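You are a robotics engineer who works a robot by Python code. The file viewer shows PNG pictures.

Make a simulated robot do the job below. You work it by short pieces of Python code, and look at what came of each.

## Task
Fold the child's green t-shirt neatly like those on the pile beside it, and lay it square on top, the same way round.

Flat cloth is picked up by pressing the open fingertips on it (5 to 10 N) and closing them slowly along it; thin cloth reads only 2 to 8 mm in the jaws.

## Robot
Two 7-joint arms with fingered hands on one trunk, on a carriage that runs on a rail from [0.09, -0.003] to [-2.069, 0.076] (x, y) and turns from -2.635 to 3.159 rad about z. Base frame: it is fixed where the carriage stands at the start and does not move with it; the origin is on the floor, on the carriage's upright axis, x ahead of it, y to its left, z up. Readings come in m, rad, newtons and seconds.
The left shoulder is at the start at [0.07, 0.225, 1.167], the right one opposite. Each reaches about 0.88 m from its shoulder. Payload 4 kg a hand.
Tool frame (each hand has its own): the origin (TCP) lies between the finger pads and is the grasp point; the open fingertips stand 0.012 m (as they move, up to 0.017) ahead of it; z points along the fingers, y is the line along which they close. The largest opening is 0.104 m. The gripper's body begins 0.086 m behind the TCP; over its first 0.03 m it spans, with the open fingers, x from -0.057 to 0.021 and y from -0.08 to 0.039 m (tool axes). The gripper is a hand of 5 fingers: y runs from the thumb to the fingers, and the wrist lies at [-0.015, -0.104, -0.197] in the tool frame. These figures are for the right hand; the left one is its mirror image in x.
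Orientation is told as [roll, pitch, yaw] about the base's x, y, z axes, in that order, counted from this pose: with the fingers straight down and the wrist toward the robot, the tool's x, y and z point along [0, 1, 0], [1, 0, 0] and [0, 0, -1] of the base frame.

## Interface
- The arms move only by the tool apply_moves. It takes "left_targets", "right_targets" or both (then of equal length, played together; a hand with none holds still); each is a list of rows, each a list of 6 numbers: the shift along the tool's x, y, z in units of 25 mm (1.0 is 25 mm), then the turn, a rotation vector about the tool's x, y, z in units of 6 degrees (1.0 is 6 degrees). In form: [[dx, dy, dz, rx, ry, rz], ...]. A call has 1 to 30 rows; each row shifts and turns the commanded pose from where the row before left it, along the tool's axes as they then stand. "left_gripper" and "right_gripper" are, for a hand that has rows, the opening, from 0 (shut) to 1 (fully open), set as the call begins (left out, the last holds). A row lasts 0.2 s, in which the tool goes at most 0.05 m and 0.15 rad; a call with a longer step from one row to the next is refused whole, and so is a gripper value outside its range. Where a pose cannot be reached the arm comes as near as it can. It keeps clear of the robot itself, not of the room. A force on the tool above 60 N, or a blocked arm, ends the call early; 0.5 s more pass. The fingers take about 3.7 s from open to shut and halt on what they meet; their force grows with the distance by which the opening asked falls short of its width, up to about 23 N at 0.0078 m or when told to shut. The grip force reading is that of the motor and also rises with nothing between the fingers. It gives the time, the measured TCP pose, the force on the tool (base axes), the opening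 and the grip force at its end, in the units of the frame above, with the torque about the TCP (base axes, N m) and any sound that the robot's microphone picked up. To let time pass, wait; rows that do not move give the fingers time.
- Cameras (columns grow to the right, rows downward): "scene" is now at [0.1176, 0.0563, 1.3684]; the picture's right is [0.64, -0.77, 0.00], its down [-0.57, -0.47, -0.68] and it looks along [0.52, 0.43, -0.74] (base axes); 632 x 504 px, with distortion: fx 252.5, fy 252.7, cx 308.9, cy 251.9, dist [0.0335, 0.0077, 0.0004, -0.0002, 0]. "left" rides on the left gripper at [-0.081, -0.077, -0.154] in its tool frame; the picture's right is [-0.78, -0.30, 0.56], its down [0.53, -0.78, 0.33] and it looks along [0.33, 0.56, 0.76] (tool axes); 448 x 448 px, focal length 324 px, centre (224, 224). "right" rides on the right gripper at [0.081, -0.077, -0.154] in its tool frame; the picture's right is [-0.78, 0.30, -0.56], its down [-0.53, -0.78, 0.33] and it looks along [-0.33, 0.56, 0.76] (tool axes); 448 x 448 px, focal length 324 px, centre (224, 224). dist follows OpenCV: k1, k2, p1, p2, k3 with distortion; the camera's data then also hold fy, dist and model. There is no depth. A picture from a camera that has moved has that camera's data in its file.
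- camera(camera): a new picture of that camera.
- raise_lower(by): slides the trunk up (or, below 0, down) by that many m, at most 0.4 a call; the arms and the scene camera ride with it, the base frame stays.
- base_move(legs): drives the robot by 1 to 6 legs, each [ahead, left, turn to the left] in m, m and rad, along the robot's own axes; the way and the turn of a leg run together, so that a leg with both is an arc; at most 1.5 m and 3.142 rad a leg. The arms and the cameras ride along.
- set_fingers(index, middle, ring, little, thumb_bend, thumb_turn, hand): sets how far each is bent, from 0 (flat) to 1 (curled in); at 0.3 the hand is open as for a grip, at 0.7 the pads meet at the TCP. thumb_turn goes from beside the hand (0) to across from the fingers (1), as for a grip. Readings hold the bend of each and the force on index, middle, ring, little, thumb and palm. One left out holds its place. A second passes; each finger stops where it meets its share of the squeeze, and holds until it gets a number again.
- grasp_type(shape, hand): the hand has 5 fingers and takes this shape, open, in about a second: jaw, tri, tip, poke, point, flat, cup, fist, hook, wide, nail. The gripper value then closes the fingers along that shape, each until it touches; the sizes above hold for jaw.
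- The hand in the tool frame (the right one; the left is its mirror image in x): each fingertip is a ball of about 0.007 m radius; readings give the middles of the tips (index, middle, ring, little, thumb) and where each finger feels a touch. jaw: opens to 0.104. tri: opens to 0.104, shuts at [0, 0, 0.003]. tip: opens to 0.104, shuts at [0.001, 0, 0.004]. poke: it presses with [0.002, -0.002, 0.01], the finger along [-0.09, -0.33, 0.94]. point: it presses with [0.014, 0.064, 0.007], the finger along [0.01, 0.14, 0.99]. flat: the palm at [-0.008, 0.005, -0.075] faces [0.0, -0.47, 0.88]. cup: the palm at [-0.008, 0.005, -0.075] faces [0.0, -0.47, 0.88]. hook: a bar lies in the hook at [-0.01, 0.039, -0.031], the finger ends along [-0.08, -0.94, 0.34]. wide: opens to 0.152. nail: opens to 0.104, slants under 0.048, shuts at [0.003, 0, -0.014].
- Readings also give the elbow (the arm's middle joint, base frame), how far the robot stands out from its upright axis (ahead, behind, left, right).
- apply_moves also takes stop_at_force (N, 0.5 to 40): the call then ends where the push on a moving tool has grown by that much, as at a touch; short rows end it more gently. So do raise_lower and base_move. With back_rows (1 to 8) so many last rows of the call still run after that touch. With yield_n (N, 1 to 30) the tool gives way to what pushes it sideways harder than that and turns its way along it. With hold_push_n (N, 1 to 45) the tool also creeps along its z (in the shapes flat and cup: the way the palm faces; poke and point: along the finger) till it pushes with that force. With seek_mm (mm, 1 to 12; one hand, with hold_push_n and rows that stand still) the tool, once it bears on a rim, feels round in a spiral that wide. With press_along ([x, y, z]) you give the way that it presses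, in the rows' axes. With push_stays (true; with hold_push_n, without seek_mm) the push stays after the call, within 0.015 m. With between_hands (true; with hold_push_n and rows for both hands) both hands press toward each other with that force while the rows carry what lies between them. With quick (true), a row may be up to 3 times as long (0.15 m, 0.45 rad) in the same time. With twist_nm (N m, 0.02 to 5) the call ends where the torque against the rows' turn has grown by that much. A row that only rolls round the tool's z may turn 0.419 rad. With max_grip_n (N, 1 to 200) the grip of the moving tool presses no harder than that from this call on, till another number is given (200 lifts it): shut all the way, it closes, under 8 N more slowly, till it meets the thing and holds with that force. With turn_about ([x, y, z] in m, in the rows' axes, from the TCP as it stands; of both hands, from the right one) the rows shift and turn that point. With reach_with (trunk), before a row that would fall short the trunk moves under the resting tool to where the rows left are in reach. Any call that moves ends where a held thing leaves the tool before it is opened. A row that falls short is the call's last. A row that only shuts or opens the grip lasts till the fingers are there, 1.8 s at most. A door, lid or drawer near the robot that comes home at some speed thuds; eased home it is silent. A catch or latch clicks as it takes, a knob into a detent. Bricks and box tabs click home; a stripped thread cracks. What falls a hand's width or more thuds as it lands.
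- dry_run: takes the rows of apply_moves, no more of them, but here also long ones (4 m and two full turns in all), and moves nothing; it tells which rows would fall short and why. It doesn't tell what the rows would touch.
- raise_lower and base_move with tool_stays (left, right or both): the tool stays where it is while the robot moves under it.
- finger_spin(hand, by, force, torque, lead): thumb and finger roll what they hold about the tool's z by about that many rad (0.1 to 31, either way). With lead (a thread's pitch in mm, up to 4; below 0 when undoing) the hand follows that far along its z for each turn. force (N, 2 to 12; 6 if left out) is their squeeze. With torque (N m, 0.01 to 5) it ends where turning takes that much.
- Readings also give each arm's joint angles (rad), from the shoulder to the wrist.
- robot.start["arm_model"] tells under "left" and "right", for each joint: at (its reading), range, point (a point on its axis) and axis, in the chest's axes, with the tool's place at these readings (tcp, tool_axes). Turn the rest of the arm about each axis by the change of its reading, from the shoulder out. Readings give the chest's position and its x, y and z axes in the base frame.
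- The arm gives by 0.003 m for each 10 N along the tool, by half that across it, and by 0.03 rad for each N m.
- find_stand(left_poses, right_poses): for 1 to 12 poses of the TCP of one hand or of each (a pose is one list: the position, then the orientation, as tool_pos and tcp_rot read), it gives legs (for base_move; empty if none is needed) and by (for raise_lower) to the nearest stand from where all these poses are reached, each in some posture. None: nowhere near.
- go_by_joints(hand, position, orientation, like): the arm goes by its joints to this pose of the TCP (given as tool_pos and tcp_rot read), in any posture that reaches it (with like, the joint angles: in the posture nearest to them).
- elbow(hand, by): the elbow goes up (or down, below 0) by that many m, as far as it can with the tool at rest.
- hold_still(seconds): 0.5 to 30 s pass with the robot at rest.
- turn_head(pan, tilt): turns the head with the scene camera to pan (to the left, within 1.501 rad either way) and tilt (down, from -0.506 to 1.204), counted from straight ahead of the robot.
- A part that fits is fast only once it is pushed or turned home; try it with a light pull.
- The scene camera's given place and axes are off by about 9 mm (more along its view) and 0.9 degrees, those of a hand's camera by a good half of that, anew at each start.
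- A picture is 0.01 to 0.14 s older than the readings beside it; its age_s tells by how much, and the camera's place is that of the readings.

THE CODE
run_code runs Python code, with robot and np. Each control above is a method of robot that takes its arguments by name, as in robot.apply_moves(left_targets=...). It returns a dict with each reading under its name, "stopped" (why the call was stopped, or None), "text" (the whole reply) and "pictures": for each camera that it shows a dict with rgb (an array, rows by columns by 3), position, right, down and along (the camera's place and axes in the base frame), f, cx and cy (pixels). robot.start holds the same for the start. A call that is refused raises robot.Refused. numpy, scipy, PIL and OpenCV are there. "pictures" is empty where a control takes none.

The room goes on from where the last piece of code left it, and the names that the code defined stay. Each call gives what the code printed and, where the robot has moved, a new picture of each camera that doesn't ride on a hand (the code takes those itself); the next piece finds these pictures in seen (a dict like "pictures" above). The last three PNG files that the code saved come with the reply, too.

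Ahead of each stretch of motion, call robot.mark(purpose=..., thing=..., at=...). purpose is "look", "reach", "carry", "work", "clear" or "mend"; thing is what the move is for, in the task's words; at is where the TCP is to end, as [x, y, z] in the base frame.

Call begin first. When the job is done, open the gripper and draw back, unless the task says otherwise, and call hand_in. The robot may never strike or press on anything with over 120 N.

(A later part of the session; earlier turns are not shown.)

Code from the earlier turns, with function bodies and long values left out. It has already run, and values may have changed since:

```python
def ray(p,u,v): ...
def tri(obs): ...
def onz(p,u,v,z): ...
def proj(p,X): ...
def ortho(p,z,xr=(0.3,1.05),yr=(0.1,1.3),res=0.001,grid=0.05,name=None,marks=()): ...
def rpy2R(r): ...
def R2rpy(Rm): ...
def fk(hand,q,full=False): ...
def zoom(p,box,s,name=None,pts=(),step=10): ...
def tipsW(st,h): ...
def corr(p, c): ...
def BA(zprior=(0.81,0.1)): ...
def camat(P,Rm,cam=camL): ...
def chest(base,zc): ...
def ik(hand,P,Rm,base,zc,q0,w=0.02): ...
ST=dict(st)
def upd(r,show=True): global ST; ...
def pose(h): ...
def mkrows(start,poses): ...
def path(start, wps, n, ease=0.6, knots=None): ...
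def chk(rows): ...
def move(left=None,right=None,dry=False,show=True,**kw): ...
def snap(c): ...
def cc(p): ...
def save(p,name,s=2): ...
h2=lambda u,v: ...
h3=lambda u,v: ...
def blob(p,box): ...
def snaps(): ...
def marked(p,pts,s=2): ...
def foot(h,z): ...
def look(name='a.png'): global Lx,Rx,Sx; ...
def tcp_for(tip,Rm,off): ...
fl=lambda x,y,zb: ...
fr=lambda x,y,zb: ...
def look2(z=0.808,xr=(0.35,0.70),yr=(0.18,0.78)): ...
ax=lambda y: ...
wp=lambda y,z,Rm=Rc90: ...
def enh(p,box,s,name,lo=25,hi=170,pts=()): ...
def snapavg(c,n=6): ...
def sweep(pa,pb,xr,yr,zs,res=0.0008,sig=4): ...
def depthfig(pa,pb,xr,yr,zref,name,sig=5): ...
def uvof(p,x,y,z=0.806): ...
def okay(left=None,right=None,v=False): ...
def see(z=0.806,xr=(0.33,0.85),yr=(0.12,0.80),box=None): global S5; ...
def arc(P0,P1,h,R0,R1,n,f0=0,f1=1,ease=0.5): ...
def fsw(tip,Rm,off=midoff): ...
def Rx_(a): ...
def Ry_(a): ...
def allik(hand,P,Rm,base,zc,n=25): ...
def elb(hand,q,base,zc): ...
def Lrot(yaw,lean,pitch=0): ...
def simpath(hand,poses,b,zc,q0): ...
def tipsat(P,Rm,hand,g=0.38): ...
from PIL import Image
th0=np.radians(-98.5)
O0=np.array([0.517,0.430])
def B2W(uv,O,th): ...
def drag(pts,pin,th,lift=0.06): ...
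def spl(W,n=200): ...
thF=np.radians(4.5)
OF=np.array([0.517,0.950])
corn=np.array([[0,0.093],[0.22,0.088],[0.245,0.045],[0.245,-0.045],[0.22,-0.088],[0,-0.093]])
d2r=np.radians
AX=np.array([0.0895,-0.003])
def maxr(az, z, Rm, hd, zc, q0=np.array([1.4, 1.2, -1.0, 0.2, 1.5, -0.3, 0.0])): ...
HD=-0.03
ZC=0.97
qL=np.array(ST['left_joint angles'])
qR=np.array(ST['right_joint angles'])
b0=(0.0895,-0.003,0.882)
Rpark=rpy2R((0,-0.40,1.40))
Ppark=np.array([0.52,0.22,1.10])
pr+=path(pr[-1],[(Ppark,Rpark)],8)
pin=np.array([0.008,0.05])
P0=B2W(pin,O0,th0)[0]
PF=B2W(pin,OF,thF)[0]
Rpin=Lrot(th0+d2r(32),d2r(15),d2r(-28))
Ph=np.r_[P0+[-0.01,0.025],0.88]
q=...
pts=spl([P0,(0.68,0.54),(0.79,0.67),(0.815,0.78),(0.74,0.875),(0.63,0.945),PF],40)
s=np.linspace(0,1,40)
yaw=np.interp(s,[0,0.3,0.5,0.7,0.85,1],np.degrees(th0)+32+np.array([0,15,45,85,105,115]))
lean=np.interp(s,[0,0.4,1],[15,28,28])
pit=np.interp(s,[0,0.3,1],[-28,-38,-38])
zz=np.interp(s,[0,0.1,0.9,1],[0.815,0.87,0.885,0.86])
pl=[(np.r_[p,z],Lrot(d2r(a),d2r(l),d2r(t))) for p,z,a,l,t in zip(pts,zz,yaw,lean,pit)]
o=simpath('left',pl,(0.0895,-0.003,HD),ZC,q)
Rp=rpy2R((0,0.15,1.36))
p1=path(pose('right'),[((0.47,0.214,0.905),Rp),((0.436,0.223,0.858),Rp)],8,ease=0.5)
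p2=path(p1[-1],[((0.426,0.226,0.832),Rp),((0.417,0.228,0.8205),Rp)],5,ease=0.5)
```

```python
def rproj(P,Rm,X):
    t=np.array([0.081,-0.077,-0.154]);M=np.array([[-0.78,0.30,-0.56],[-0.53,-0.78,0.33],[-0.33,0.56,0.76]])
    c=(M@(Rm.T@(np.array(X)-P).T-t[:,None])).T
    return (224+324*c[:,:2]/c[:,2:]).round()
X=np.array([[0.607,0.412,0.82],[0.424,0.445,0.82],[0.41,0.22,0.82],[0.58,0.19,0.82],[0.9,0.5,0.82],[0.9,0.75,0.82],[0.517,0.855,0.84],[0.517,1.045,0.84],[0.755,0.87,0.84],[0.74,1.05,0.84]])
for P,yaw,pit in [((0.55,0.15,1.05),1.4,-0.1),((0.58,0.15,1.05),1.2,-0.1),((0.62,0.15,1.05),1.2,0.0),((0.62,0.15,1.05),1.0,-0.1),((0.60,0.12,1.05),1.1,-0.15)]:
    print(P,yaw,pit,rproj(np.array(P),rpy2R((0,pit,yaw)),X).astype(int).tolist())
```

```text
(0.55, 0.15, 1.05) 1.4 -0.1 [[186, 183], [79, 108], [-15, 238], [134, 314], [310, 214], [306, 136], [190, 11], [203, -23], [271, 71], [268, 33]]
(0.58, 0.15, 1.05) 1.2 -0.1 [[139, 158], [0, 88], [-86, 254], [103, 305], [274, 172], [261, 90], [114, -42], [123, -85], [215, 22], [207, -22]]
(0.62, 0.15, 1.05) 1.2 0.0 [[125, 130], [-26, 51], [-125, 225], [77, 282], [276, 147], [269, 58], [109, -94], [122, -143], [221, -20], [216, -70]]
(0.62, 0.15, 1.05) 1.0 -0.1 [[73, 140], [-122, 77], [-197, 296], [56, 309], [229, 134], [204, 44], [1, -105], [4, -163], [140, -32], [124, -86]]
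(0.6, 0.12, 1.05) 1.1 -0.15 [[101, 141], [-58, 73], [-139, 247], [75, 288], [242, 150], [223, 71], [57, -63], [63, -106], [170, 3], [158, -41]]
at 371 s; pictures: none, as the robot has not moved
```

```python
Rpark=rpy2R((0,-0.25,1.45));Ppark=np.array([0.55,0.14,1.05])
PR,RR=pose('right');PL,RL=pose('left')
pr=path((PR,RR),[(PR+[0.002,0,0.04],RR),(Ppark,Rpark)],13)
th0=d2r(-100)
Rpin=Lrot(th0+d2r(30),d2r(8),d2r(-7))
tcp=B2W(np.array([0.005,0.046]),O0,th0)[0];print(tcp)
pl=path((PL,RL),[(PL+[0.004,0.001,0.03],RL),(np.r_[tcp,0.858],Rpin)],13)
print(chk(mkrows((PR,RR),pr)),chk(mkrows((PL,RL),pl)),okay(left=pl,right=pr))
robot.mark(purpose='reach',thing="green t-shirt (its fold edge)",at=[float(tcp[0]),float(tcp[1]),0.858])
r=move(left=pl,right=pr,left_gripper=0.34,right_gripper=0.3)
look()
```

```text
[0.5614 0.4171]
(np.float64(0.0301), np.float64(0.05)) (np.float64(0.0105), np.float64(0.035)) True
t 373.8 stopped: None base [0.0915, -0.0039, 0.882] chest [0.0897, -0.0033, 1.081]
  left [0.5618, 0.4173, 0.8565] [0.143, -0.115, -1.237] F [0.1, 0.3, 0.0] w 0.0361 g 0.0 ff [0.1, 0.0, 0.0, 0.1, 0.1, 0.0] q [1.4, -0.066, -1.199, 0.572, 1.913, -1.464, -1.581]
  right [0.5514, 0.1394, 1.0494] [0.002, -0.25, 1.449] F [-0.9, -0.5, 0.5] w 0.0319 g 0.1 ff [0.0, 0.0, 0.1, 0.0, 0.1, 0.1] q [0.951, 1.646, -0.433, 2.367, 1.768, -1.023, 0.272]
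  >> left joints allow a turn about the tool's z of: [0.175, -3.491]
  >> right joints allow a turn about the tool's z of: [0.698, -3.491]
at 374 s; pictures: scene, a.png
```

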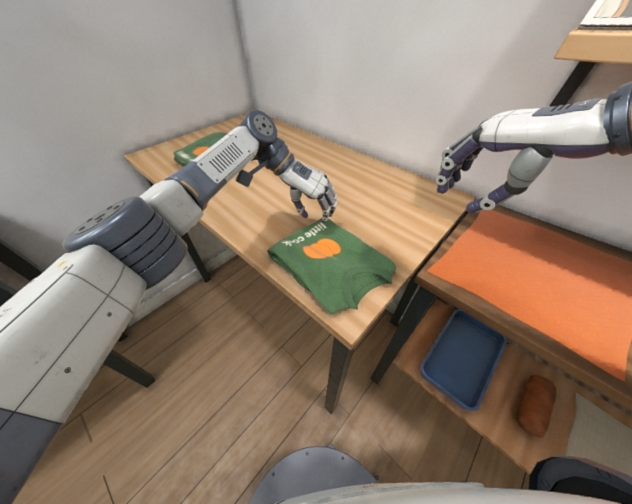

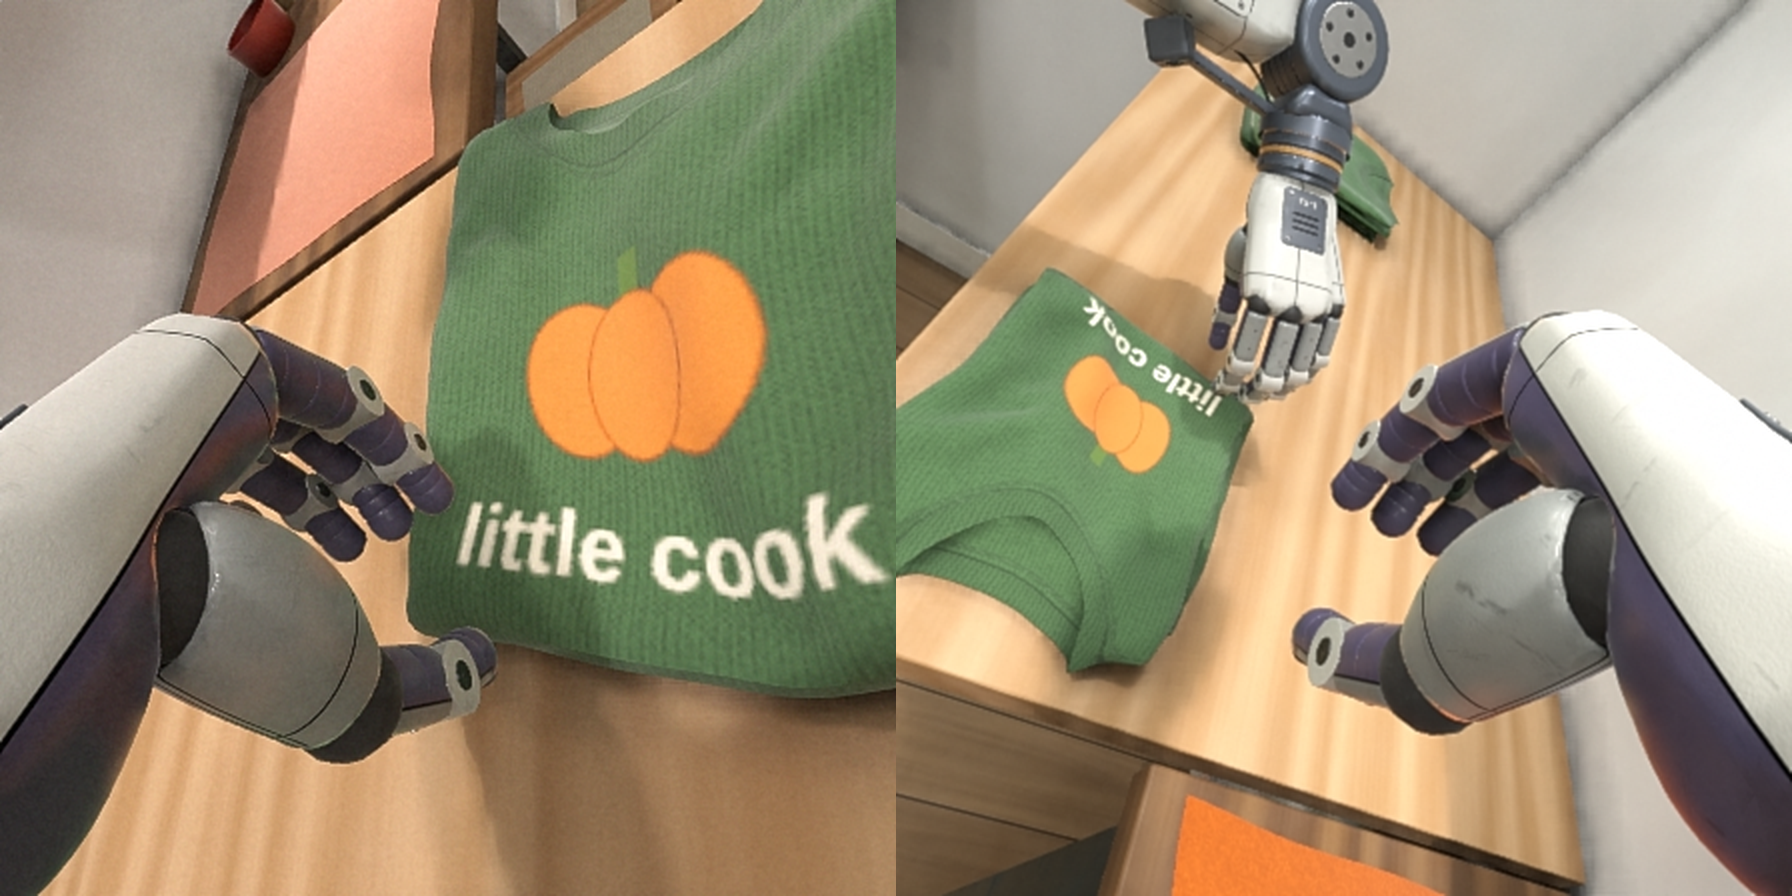

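```python
S5=snapavg('scene',6);L5=snapavg('left',3);R5=snapavg('right',3)
S,L,R=cc(S5),cc(L5),cc(R5)
T=tipsat(np.r_[tcp,0.8145],Rpin,'left',0.34);print(T.round(3))
o1=ortho(L,0.812,xr=(0.40,0.66),yr=(0.28,0.50),res=0.0003,grid=0.02,marks=[t[:2] for t in T])
o2=ortho(S,0.822,xr=(0.36,0.66),yr=(0.14,0.50),res=0.0004,grid=0.02,marks=[t[:2] for t in T])
Image.fromarray(o1).save('a.png');Image.fromarray(o2).save('b.png')
enh(S5,(255,200,415,320),8,'c.png')
print('l top',tri([(L,238,252),(R,160,208)]),'l bottom',tri([(L,231,281),(R,164,198)]))
```

```text
[[0.565 0.391 0.813]
 [0.581 0.397 0.815]
 [0.596 0.403 0.821]
 [0.554 0.441 0.809]]
l top (array([0.5735, 0.3854, 0.8284]), [np.float64(0.0024603334616956165), np.float64(0.0024603334616958225)]) l bottom (array([0.5751, 0.4062, 0.8321]), [np.float64(0.0015549565570273957), np.float64(0.0015549565570273176)])
at 374 s; pictures: a.png, b.png, c.png
```

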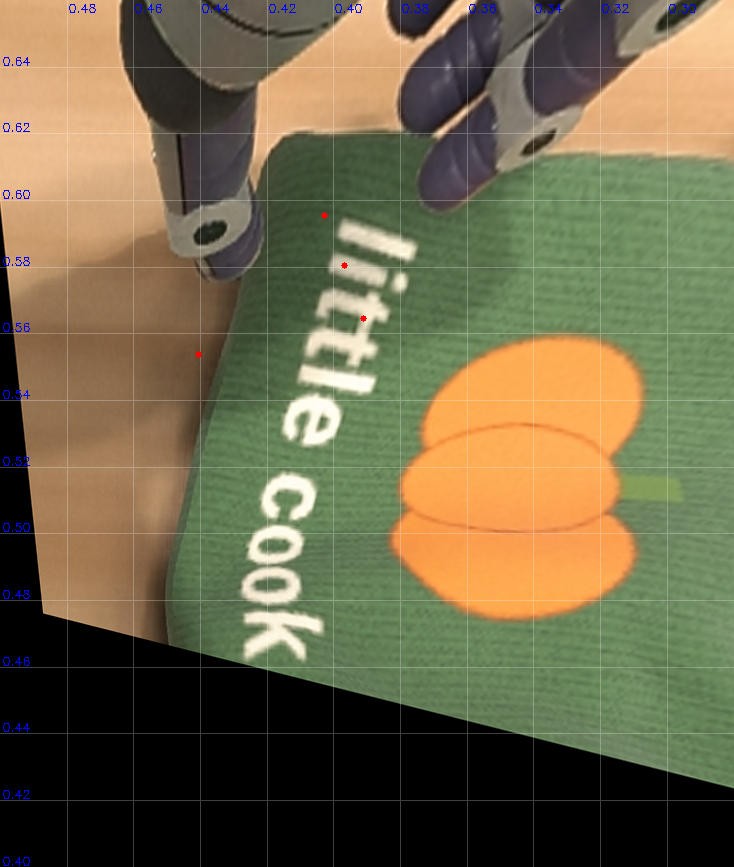

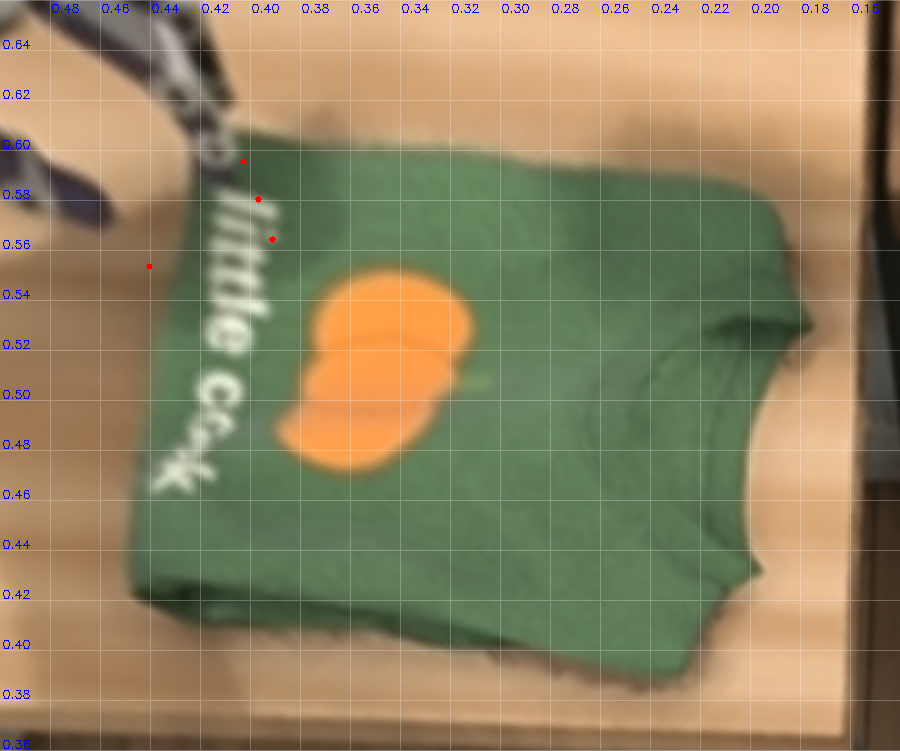

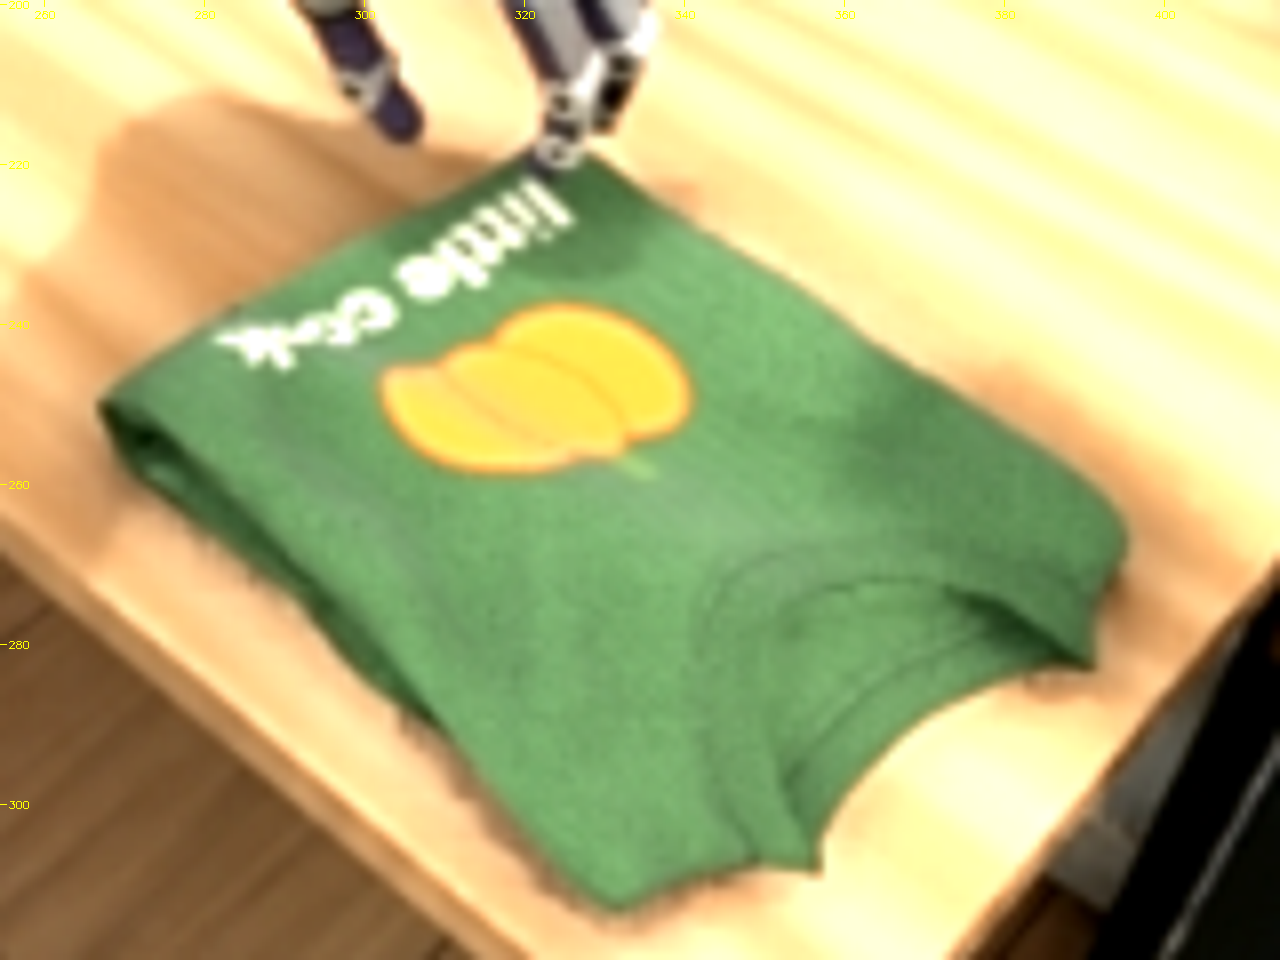

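```python
tcp=np.array([0.5645,0.4245])
robot.mark(purpose='reach',thing="green t-shirt (its fold edge)",at=[0.5645,0.4245,0.813])
pl=path(pose('left'),[(np.r_[tcp,0.843],Rpin),(np.r_[tcp,0.8165],Rpin)],6)
r=move(left=pl)
r=upd(robot.apply_moves(left_targets=[[0]*6]*4,hold_push_n=6))
look()
```

```text
t 375.4 stopped: None base [0.0915, -0.0038, 0.882] chest [0.0895, -0.0034, 1.0826]
  left [0.5643, 0.4241, 0.8182] [0.138, -0.129, -1.239] F [-0.2, 0.2, 2.1] w 0.0364 g 0.0 ff [0.1, 0.1, 0.1, 0.0, 0.0, 0.0] q [1.382, -0.138, -1.269, 0.375, 1.986, -1.457, -1.731]
  right [0.5507, 0.1392, 1.0494] [0.002, -0.25, 1.449] F [-0.9, -0.7, 0.4] w 0.0319 g 0.0 ff [0.0, 0.0, 0.0, 0.1, 0.0, 0.0] q [0.949, 1.651, -0.438, 2.37, 1.765, -1.016, 0.274]
  >> left joints allow a turn about the tool's z of: [0.0, -1.047]
t 376.6 stopped: None base [0.0915, -0.0038, 0.882] chest [0.0889, -0.0038, 1.0826]
  left [0.5645, 0.4239, 0.8171] [0.138, -0.133, -1.237] F [-1.2, 0.1, 5.7] w 0.0345 g 0.0 ff [0.0, 0.1, 0.0, 0.0, 0.0, 0.0] q [1.382, -0.148, -1.265, 0.354, 1.986, -1.459, -1.742]
  right [0.5501, 0.1389, 1.0496] [0.0, -0.25, 1.449] F [-1.0, -0.8, 0.4] w 0.0319 g 0.1 ff [0.0, 0.1, 0.1, 0.0, 0.0, 0.0] q [0.949, 1.651, -0.438, 2.37, 1.763, -1.016, 0.274]
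  >> left joints allow a turn about the tool's z of: [0.0, -3.491]
at 377 s; pictures: scene, a.png
```

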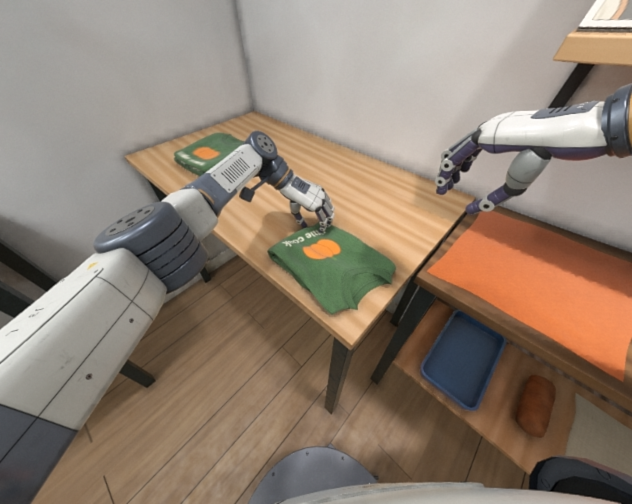

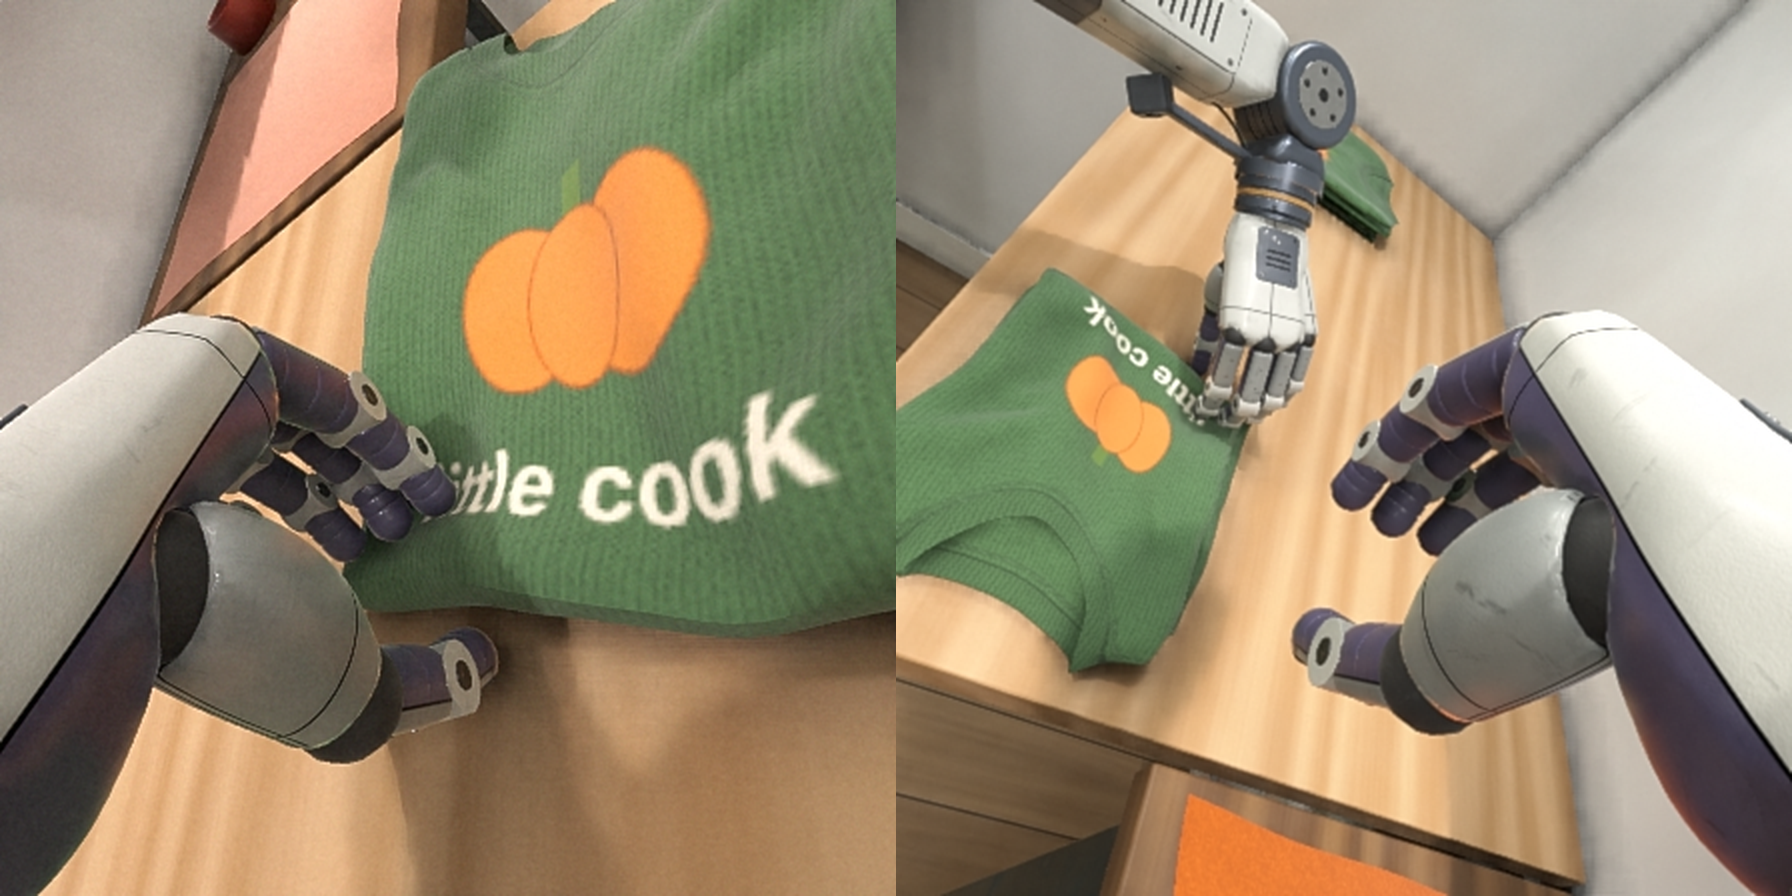

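```python
robot.mark(purpose='reach',thing="green t-shirt (pinch its fold edge)",at=[0.5645,0.424,0.816])
r=upd(robot.apply_moves(left_targets=[[0]*6]*9,left_gripper=0,hold_push_n=6))
look()
```

```text
t 380.8 stopped: None base [0.0915, -0.0038, 0.882] chest [0.0891, -0.0036, 1.0826]
  left [0.5646, 0.4242, 0.8178] [0.14, -0.131, -1.239] F [0.2, 0.7, 6.0] w 0.0 g 22.3 ff [0.1, 0.0, 0.0, 0.0, 0.0, 0.0] q [1.381, -0.143, -1.264, 0.367, 1.983, -1.457, -1.737]
  right [0.5502, 0.1391, 1.0496] [0.002, -0.25, 1.449] F [-1.0, -0.6, 0.5] w 0.0319 g 0.0 ff [0.0, 0.0, 0.0, 0.1, 0.0, 0.0] q [0.949, 1.651, -0.438, 2.37, 1.765, -1.016, 0.274]
  >> left joints allow a turn about the tool's z of: [0.0, -3.491]
at 381 s; pictures: scene, a.png
```

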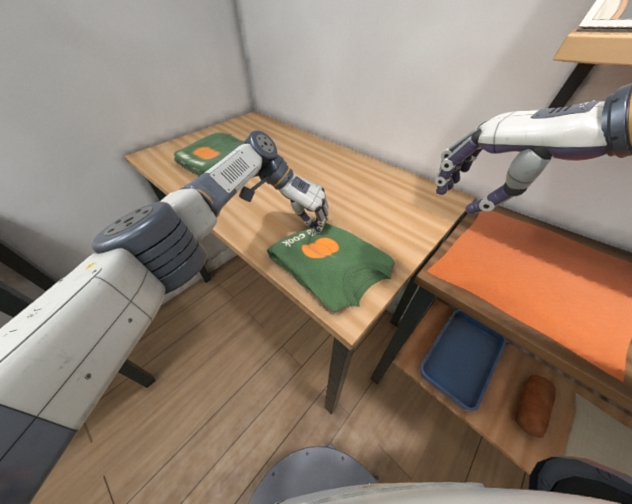

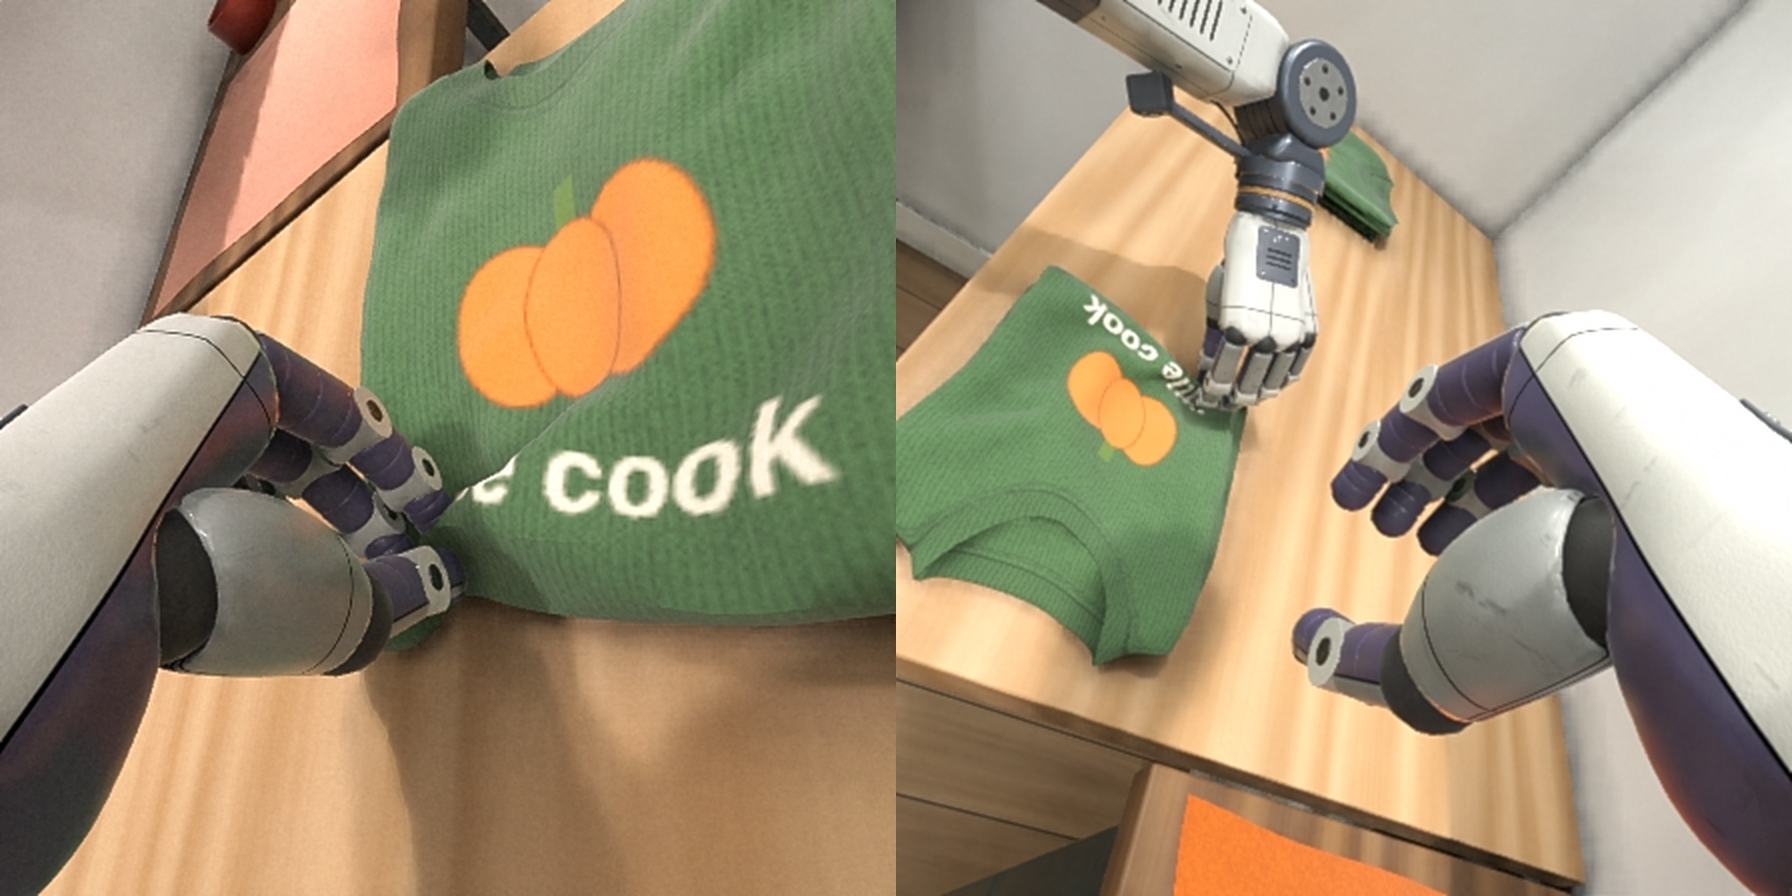

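```python
PL,RL=pose('left')
W=[(np.array([0.571,0.436,0.838]),Lrot(d2r(-66),d2r(10),d2r(-17))),
   (np.array([0.60,0.475,0.856]),Lrot(d2r(-48),d2r(15),d2r(-27))),
   (np.array([0.635,0.525,0.86]),Lrot(d2r(-25),d2r(18),d2r(-30)))]
pl=path((PL,RL),W,20)
print(chk(mkrows((PL,RL),pl)),okay(left=pl))
robot.mark(purpose='carry',thing="green t-shirt",at=[0.635,0.525,0.86])
r=move(left=pl)
look()
```

```text
(np.float64(0.01), np.float64(0.06)) True
t 385.2 stopped: None base [0.0915, -0.0038, 0.882] chest [0.0896, -0.0032, 1.0826]
  left [0.6353, 0.5248, 0.8577] [0.367, -0.49, -0.618] F [-0.2, -0.1, -0.2] w 0.0 g 23.0 ff [0.1, 0.0, 0.0, 0.0, 0.1, 0.0] q [1.285, 0.087, -1.203, 0.653, 2.147, -0.738, -1.51]
  right [0.5507, 0.1395, 1.0493] [0.002, -0.25, 1.449] F [-1.1, -0.9, 0.4] w 0.0319 g 0.1 ff [0.0, 0.0, 0.0, 0.1, 0.1, 0.0] q [0.949, 1.651, -0.438, 2.37, 1.765, -1.016, 0.274]
  >> left joints allow a turn about the tool's z of: [0.175, -0.349]
at 385 s; pictures: scene, a.png
```

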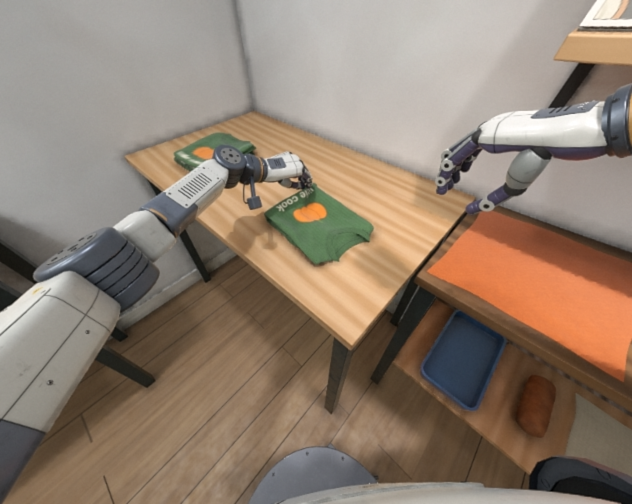

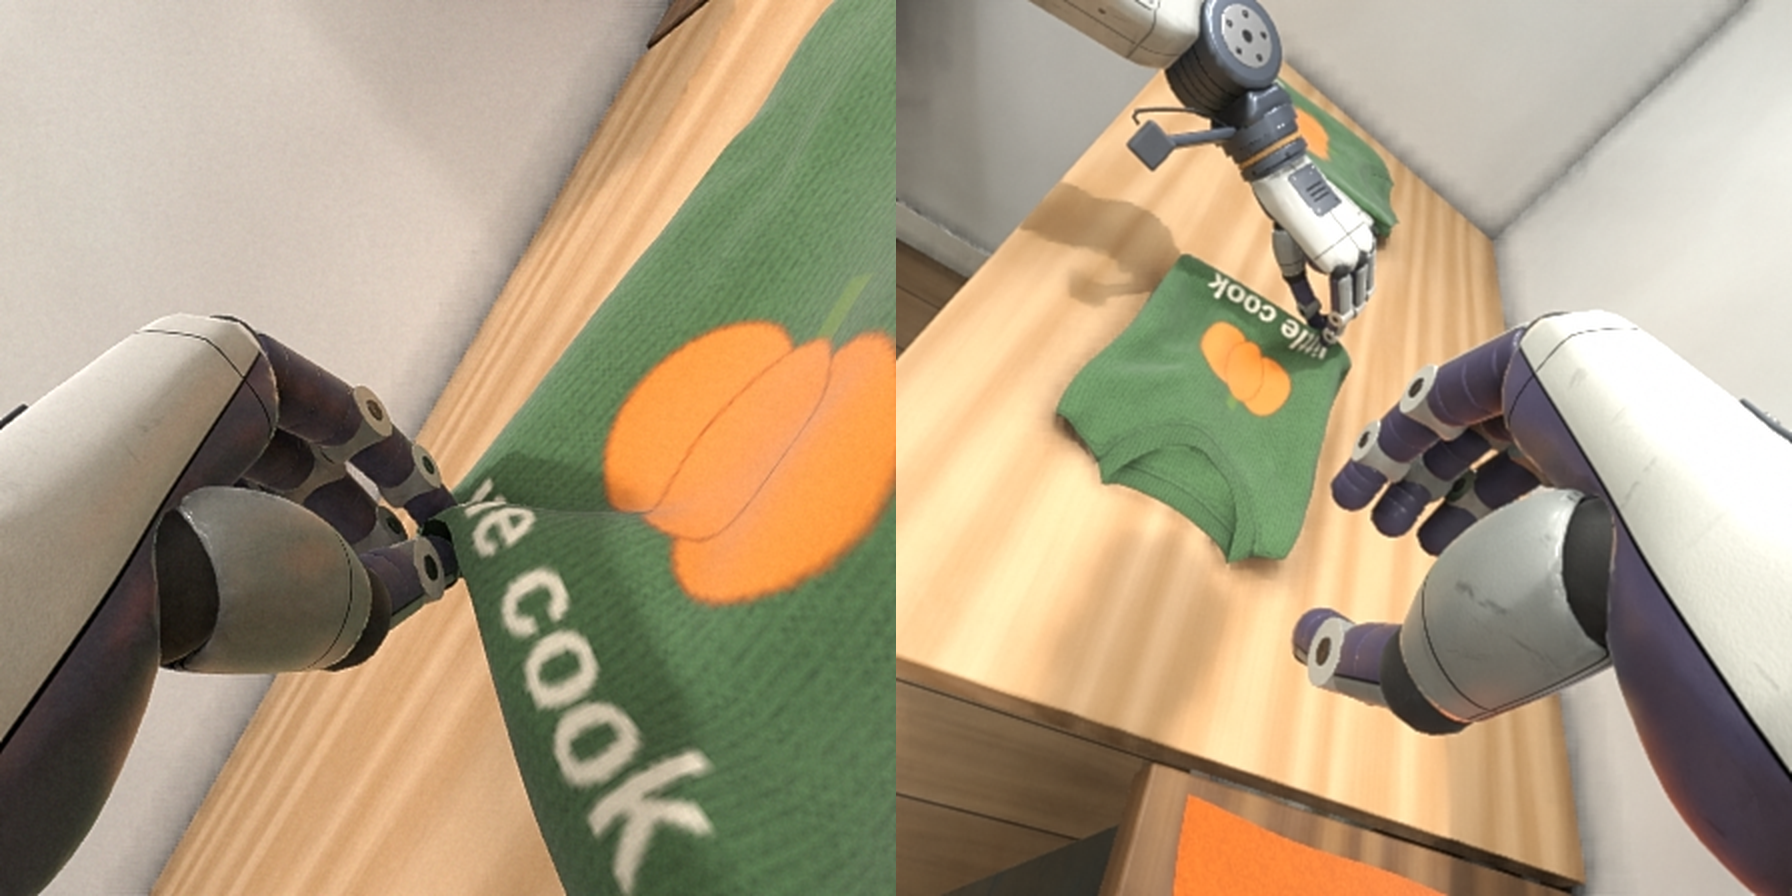

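```python
S5=snapavg('scene',6);L5=snapavg('left',3);R5=snapavg('right',3)
S,L,R=cc(S5),cc(L5),cc(R5)
enh(S5,(250,160,390,275),8,'a.png')
enh(R5,(70,110,250,295),6,'b.png')
enh(L5,(160,200,330,380),6,'c.png')
```

```text
at 385 s; pictures: a.png, b.png, c.png
```

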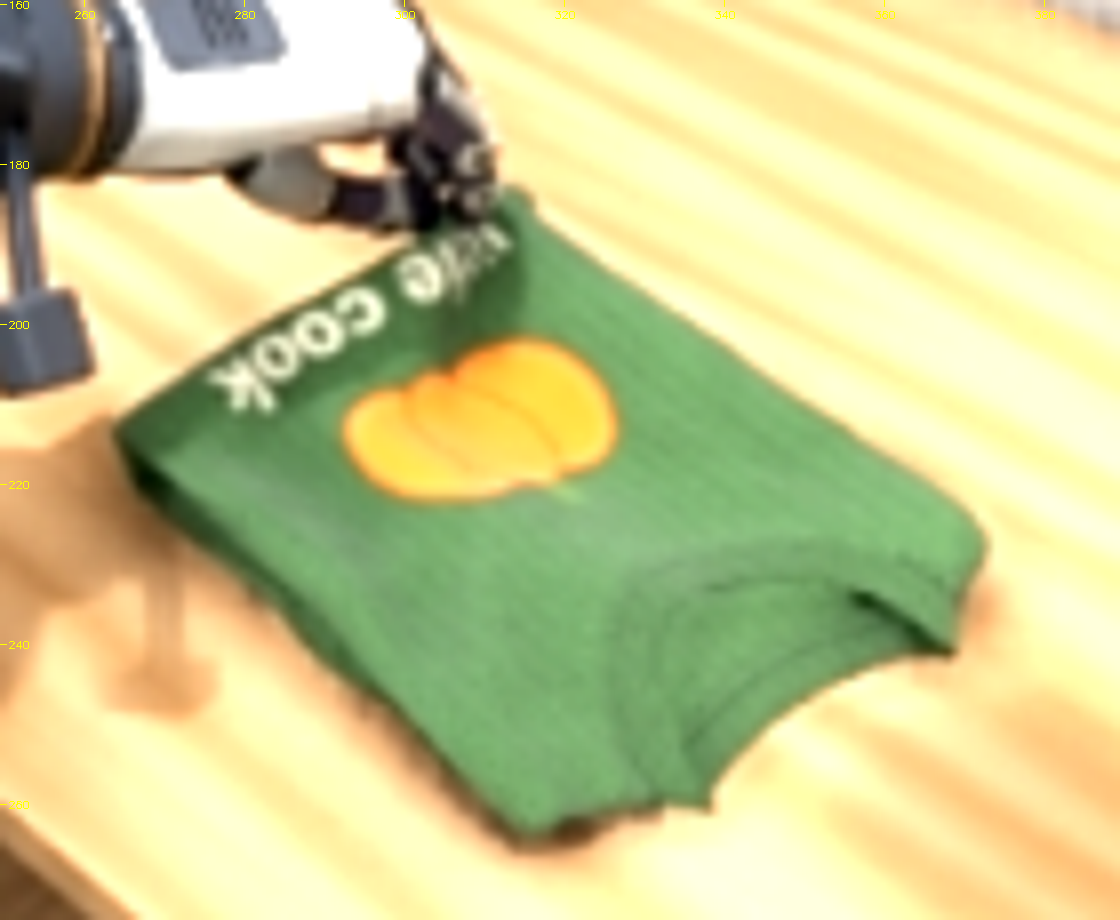

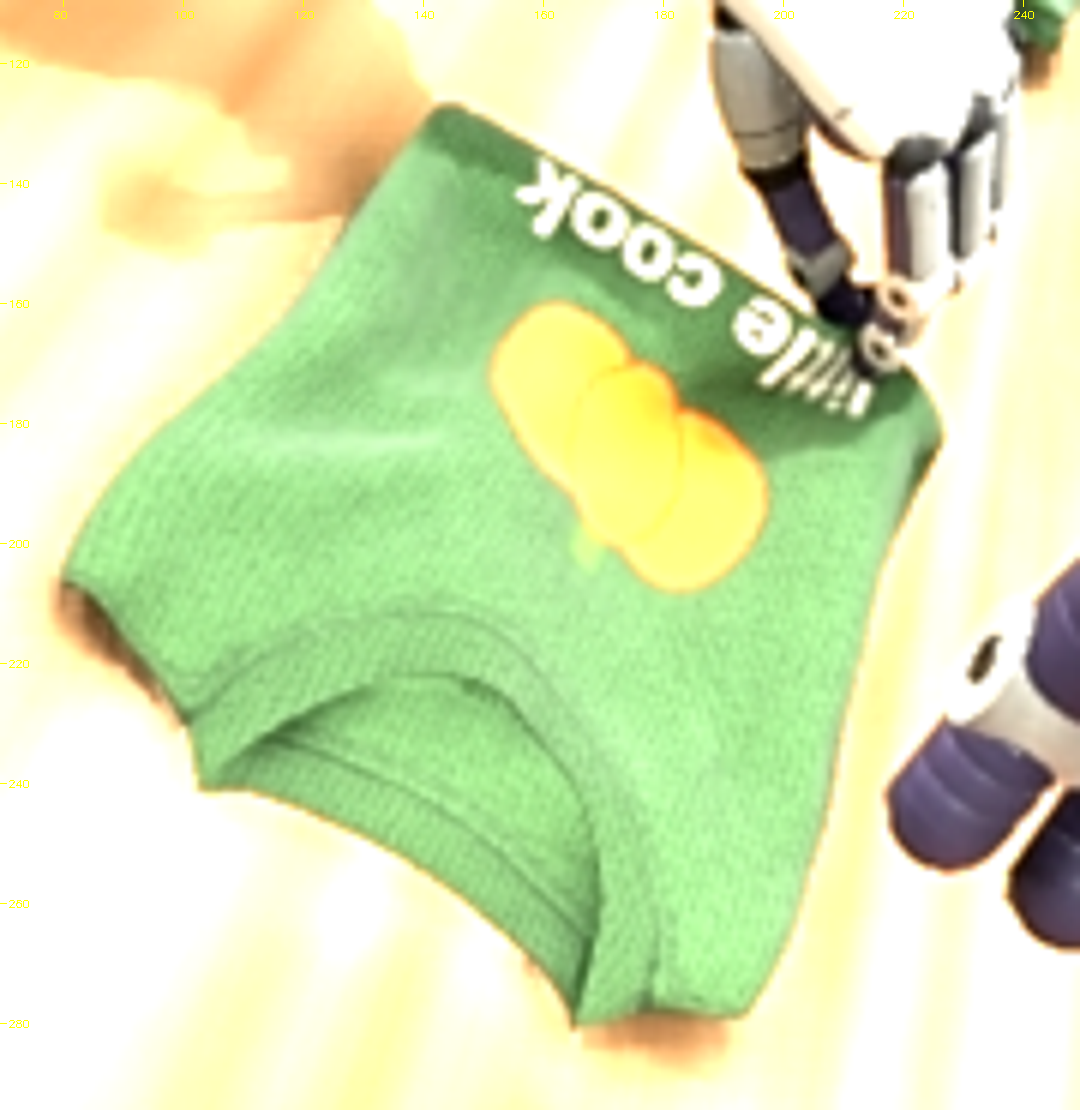

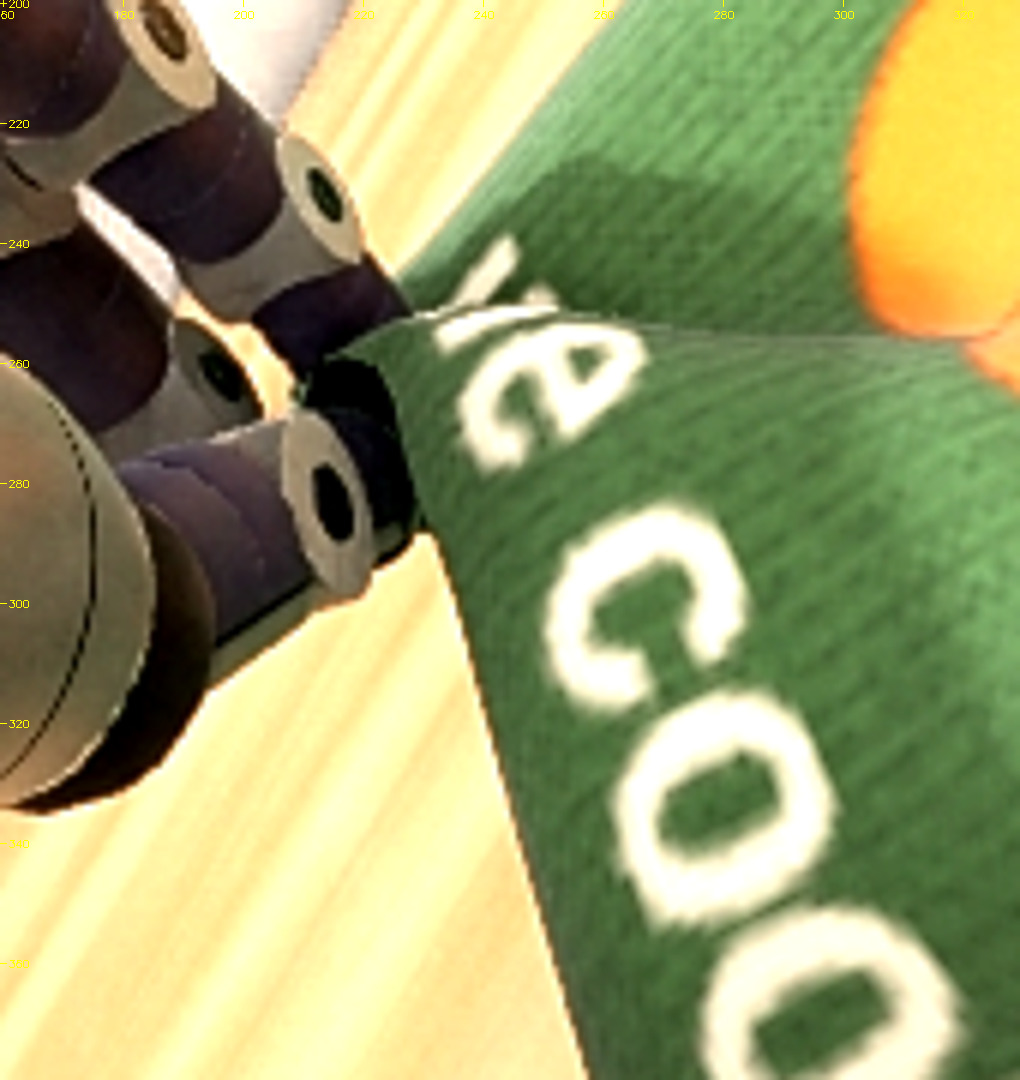

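```python
nn=tri([(S,338.3,260.5),(R,102.7,241)]);nf=tri([(S,369,241.3),(R,165,280.5)])
sn=tri([(S,315,264.5),(R,80,206)]);sf=tri([(S,372.5,227.5),(R,194,278)])
Nn=tri([(S,264,213.5),(R,144,127)]);Ff=tri([(S,314.5,183.5),(R,225,178)])
stem=tri([(S,322,222),(R,166.5,203.5)])
for k,v in dict(nn=nn,nf=nf,sn=sn,sf=sf,N=Nn,F=Ff,stem=stem).items(): print(k,v[0].round(4),np.round(v[1],4))
d=nf[0]-nn[0];print('neck line',np.degrees(np.arctan2(d[1],d[0]))-90)
d=Ff[0]-Nn[0];print('fold line',np.degrees(np.arctan2(d[1],d[0]))-90)
d=(nf[0]+nn[0])/2-stem[0];print('axis',np.degrees(np.arctan2(d[1],d[0])))
pts=np.array([p[0][:2] for p in path((np.array([0.5646,0.4242,0.8178]),Rpin),W,100)])
for v in (0.035,0.045,0.055): print(v,np.degrees(drag(pts,np.array([0.0,v]),d2r(-100))[-1]))
```

```text
nn [0.5194 0.3045 0.8056] [0.0009 0.0009]
nf [0.6161 0.2814 0.8121] [0.0003 0.0003]
sn [0.4742 0.3397 0.8062] [0.0002 0.0002]
sf [0.6554 0.2978 0.8223] [0.0002 0.0002]
N [0.5073 0.5507 0.827 ] [0.0001 0.0001]
F [0.6713 0.5087 0.8572] [0.0001 0.0001]
stem [0.5867 0.4103 0.822 ] [0.0007 0.0007]
neck line -103.42007946804443
fold line -104.36124377665223
axis -99.16694237092467
0.035 -103.80641304896348
0.045 -101.34242727206026
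0.055 -99.04438141383667
at 385 s; pictures: none, as the robot has not moved
```

```python
robot.mark(purpose='carry',thing="green t-shirt",at=[0.635,0.525,0.858])
r=upd(robot.base_move(legs=[[0,0,-1.0]],tool_stays='both'))
print(ST['left_elbow'],ST['right_elbow'])
```

```text
t 391.5 stopped: None base [0.0897, -0.0025, 0.155] chest [0.0896, -0.0032, 1.0817]
  left [0.6407, 0.5192, 0.8579] [0.363, -0.489, -0.628] F [0.1, -0.1, -0.3] w 0.0 g 22.6 ff [0.1, 0.1, 0.0, 0.1, 0.0, 0.0] q [0.89, 1.363, -1.073, 1.56, 2.335, -0.356, -1.323]
  right [0.5515, 0.1352, 1.0491] [0.005, -0.255, 1.438] F [-1.4, 0.1, 0.5] w 0.0319 g 0.0 ff [0.0, 0.0, 0.0, 0.0, 0.0, 0.0] q [1.339, 0.363, -0.866, 1.862, 1.426, -1.326, 0.099]
  >> cut short: leg 1
[0.146, 0.566, 1.034] [0.524, -0.271, 1.02]
at 392 s; pictures: scene
```

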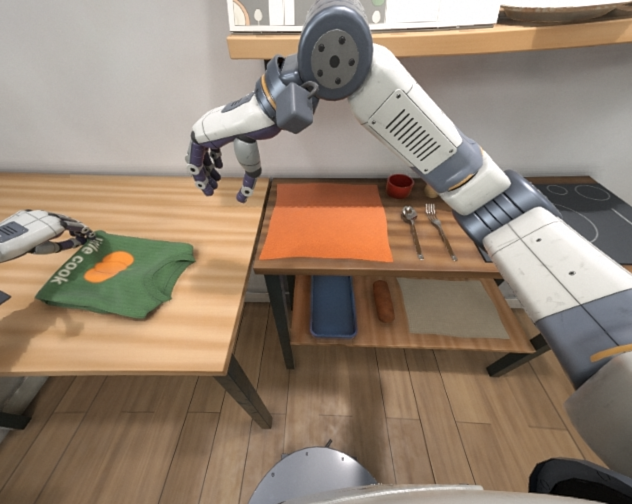

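```python
robot.mark(purpose='look',thing="the pile",at=[0.641,0.519,0.858])
r=upd(robot.turn_head(pan=0.8,tilt=0.55),show=False)
look()
pin=np.array([0.0,0.037]);PF=B2W(pin,OF,thF)[0];print(PF)
def pol(r,a): return AX+r*np.array([np.cos(d2r(a)),np.sin(d2r(a))])
Pn=np.array([0.641,0.519])
def ev(W,lift):
    pts=spl(W,150);T=drag(pts,pin,d2r(-103),lift)
    mx=max(B2W(corn-pin,p,t)[:,0].max() for p,t in zip(pts,T))
    c=B2W(np.array([0.115,0])-pin,pts[-1],T[-1])[0]-B2W(np.array([0.115,0]),OF,thF)[0]
    return np.degrees(T[::15]).round(0).tolist(),np.degrees(T[-1]).round(1),'cerr',c.round(3),'maxx',mx.round(3)
for nm,W in dict(wide=[Pn,(0.76,0.60),pol(1.04,42),pol(1.095,47),pol(1.11,53),pol(1.11,60),pol(1.095,67)],
                 mid=[Pn,(0.73,0.61),pol(1.02,45),pol(1.08,50),pol(1.105,55),pol(1.11,61),pol(1.095,67)],
                 tight=[Pn,(0.69,0.63),pol(1.0,50),pol(1.07,54),pol(1.10,58),pol(1.11,62),pol(1.095,67)]).items():
    print(nm,np.round(W,2).tolist())
    for lift in (0.08,0.15): print('   ',lift,ev(W,lift))
```

```text
[0.5141 0.9869]
wide [[0.64, 0.52], [0.76, 0.6], [0.86, 0.69], [0.84, 0.8], [0.76, 0.88], [0.64, 0.96], [0.52, 1.0]]
    0.08 ([-103.0, -112.0, -119.0, -121.0, -110.0, -88.0, -68.0, -50.0, -36.0, -24.0], np.float64(-14.7), 'cerr', array([-0.012, -0.019]), 'maxx', np.float64(0.917))
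    0.15 ([-103.0, -112.0, -119.0, -123.0, -114.0, -94.0, -76.0, -60.0, -46.0, -33.0], np.float64(-23.7), 'cerr', array([-0.024, -0.034]), 'maxx', np.float64(0.916))
mid [[0.64, 0.52], [0.73, 0.61], [0.81, 0.72], [0.78, 0.82], [0.72, 0.9], [0.63, 0.97], [0.52, 1.0]]
    0.08 ([-103.0, -107.0, -111.0, -112.0, -104.0, -87.0, -70.0, -55.0, -41.0, -28.0], np.float64(-17.8), 'cerr', array([-0.016, -0.024]), 'maxx', np.float64(0.878))
    0.15 ([-103.0, -108.0, -112.0, -114.0, -107.0, -93.0, -78.0, -64.0, -50.0, -38.0], np.float64(-27.2), 'cerr', array([-0.029, -0.039]), 'maxx', np.float64(0.866))
tight [[0.64, 0.52], [0.69, 0.63], [0.73, 0.76], [0.72, 0.86], [0.67, 0.93], [0.61, 0.98], [0.52, 1.0]]
    0.08 ([-103.0, -100.0, -99.0, -97.0, -93.0, -86.0, -76.0, -63.0, -50.0, -37.0], np.float64(-24.2), 'cerr', array([-0.025, -0.035]), 'maxx', np.float64(0.823))
    0.15 ([-103.0, -102.0, -101.0, -100.0, -97.0, -91.0, -82.0, -70.0, -58.0, -46.0], np.float64(-33.8), 'cerr', array([-0.039, -0.049]), 'maxx', np.float64(0.8))
at 393 s; pictures: scene, a.png
```

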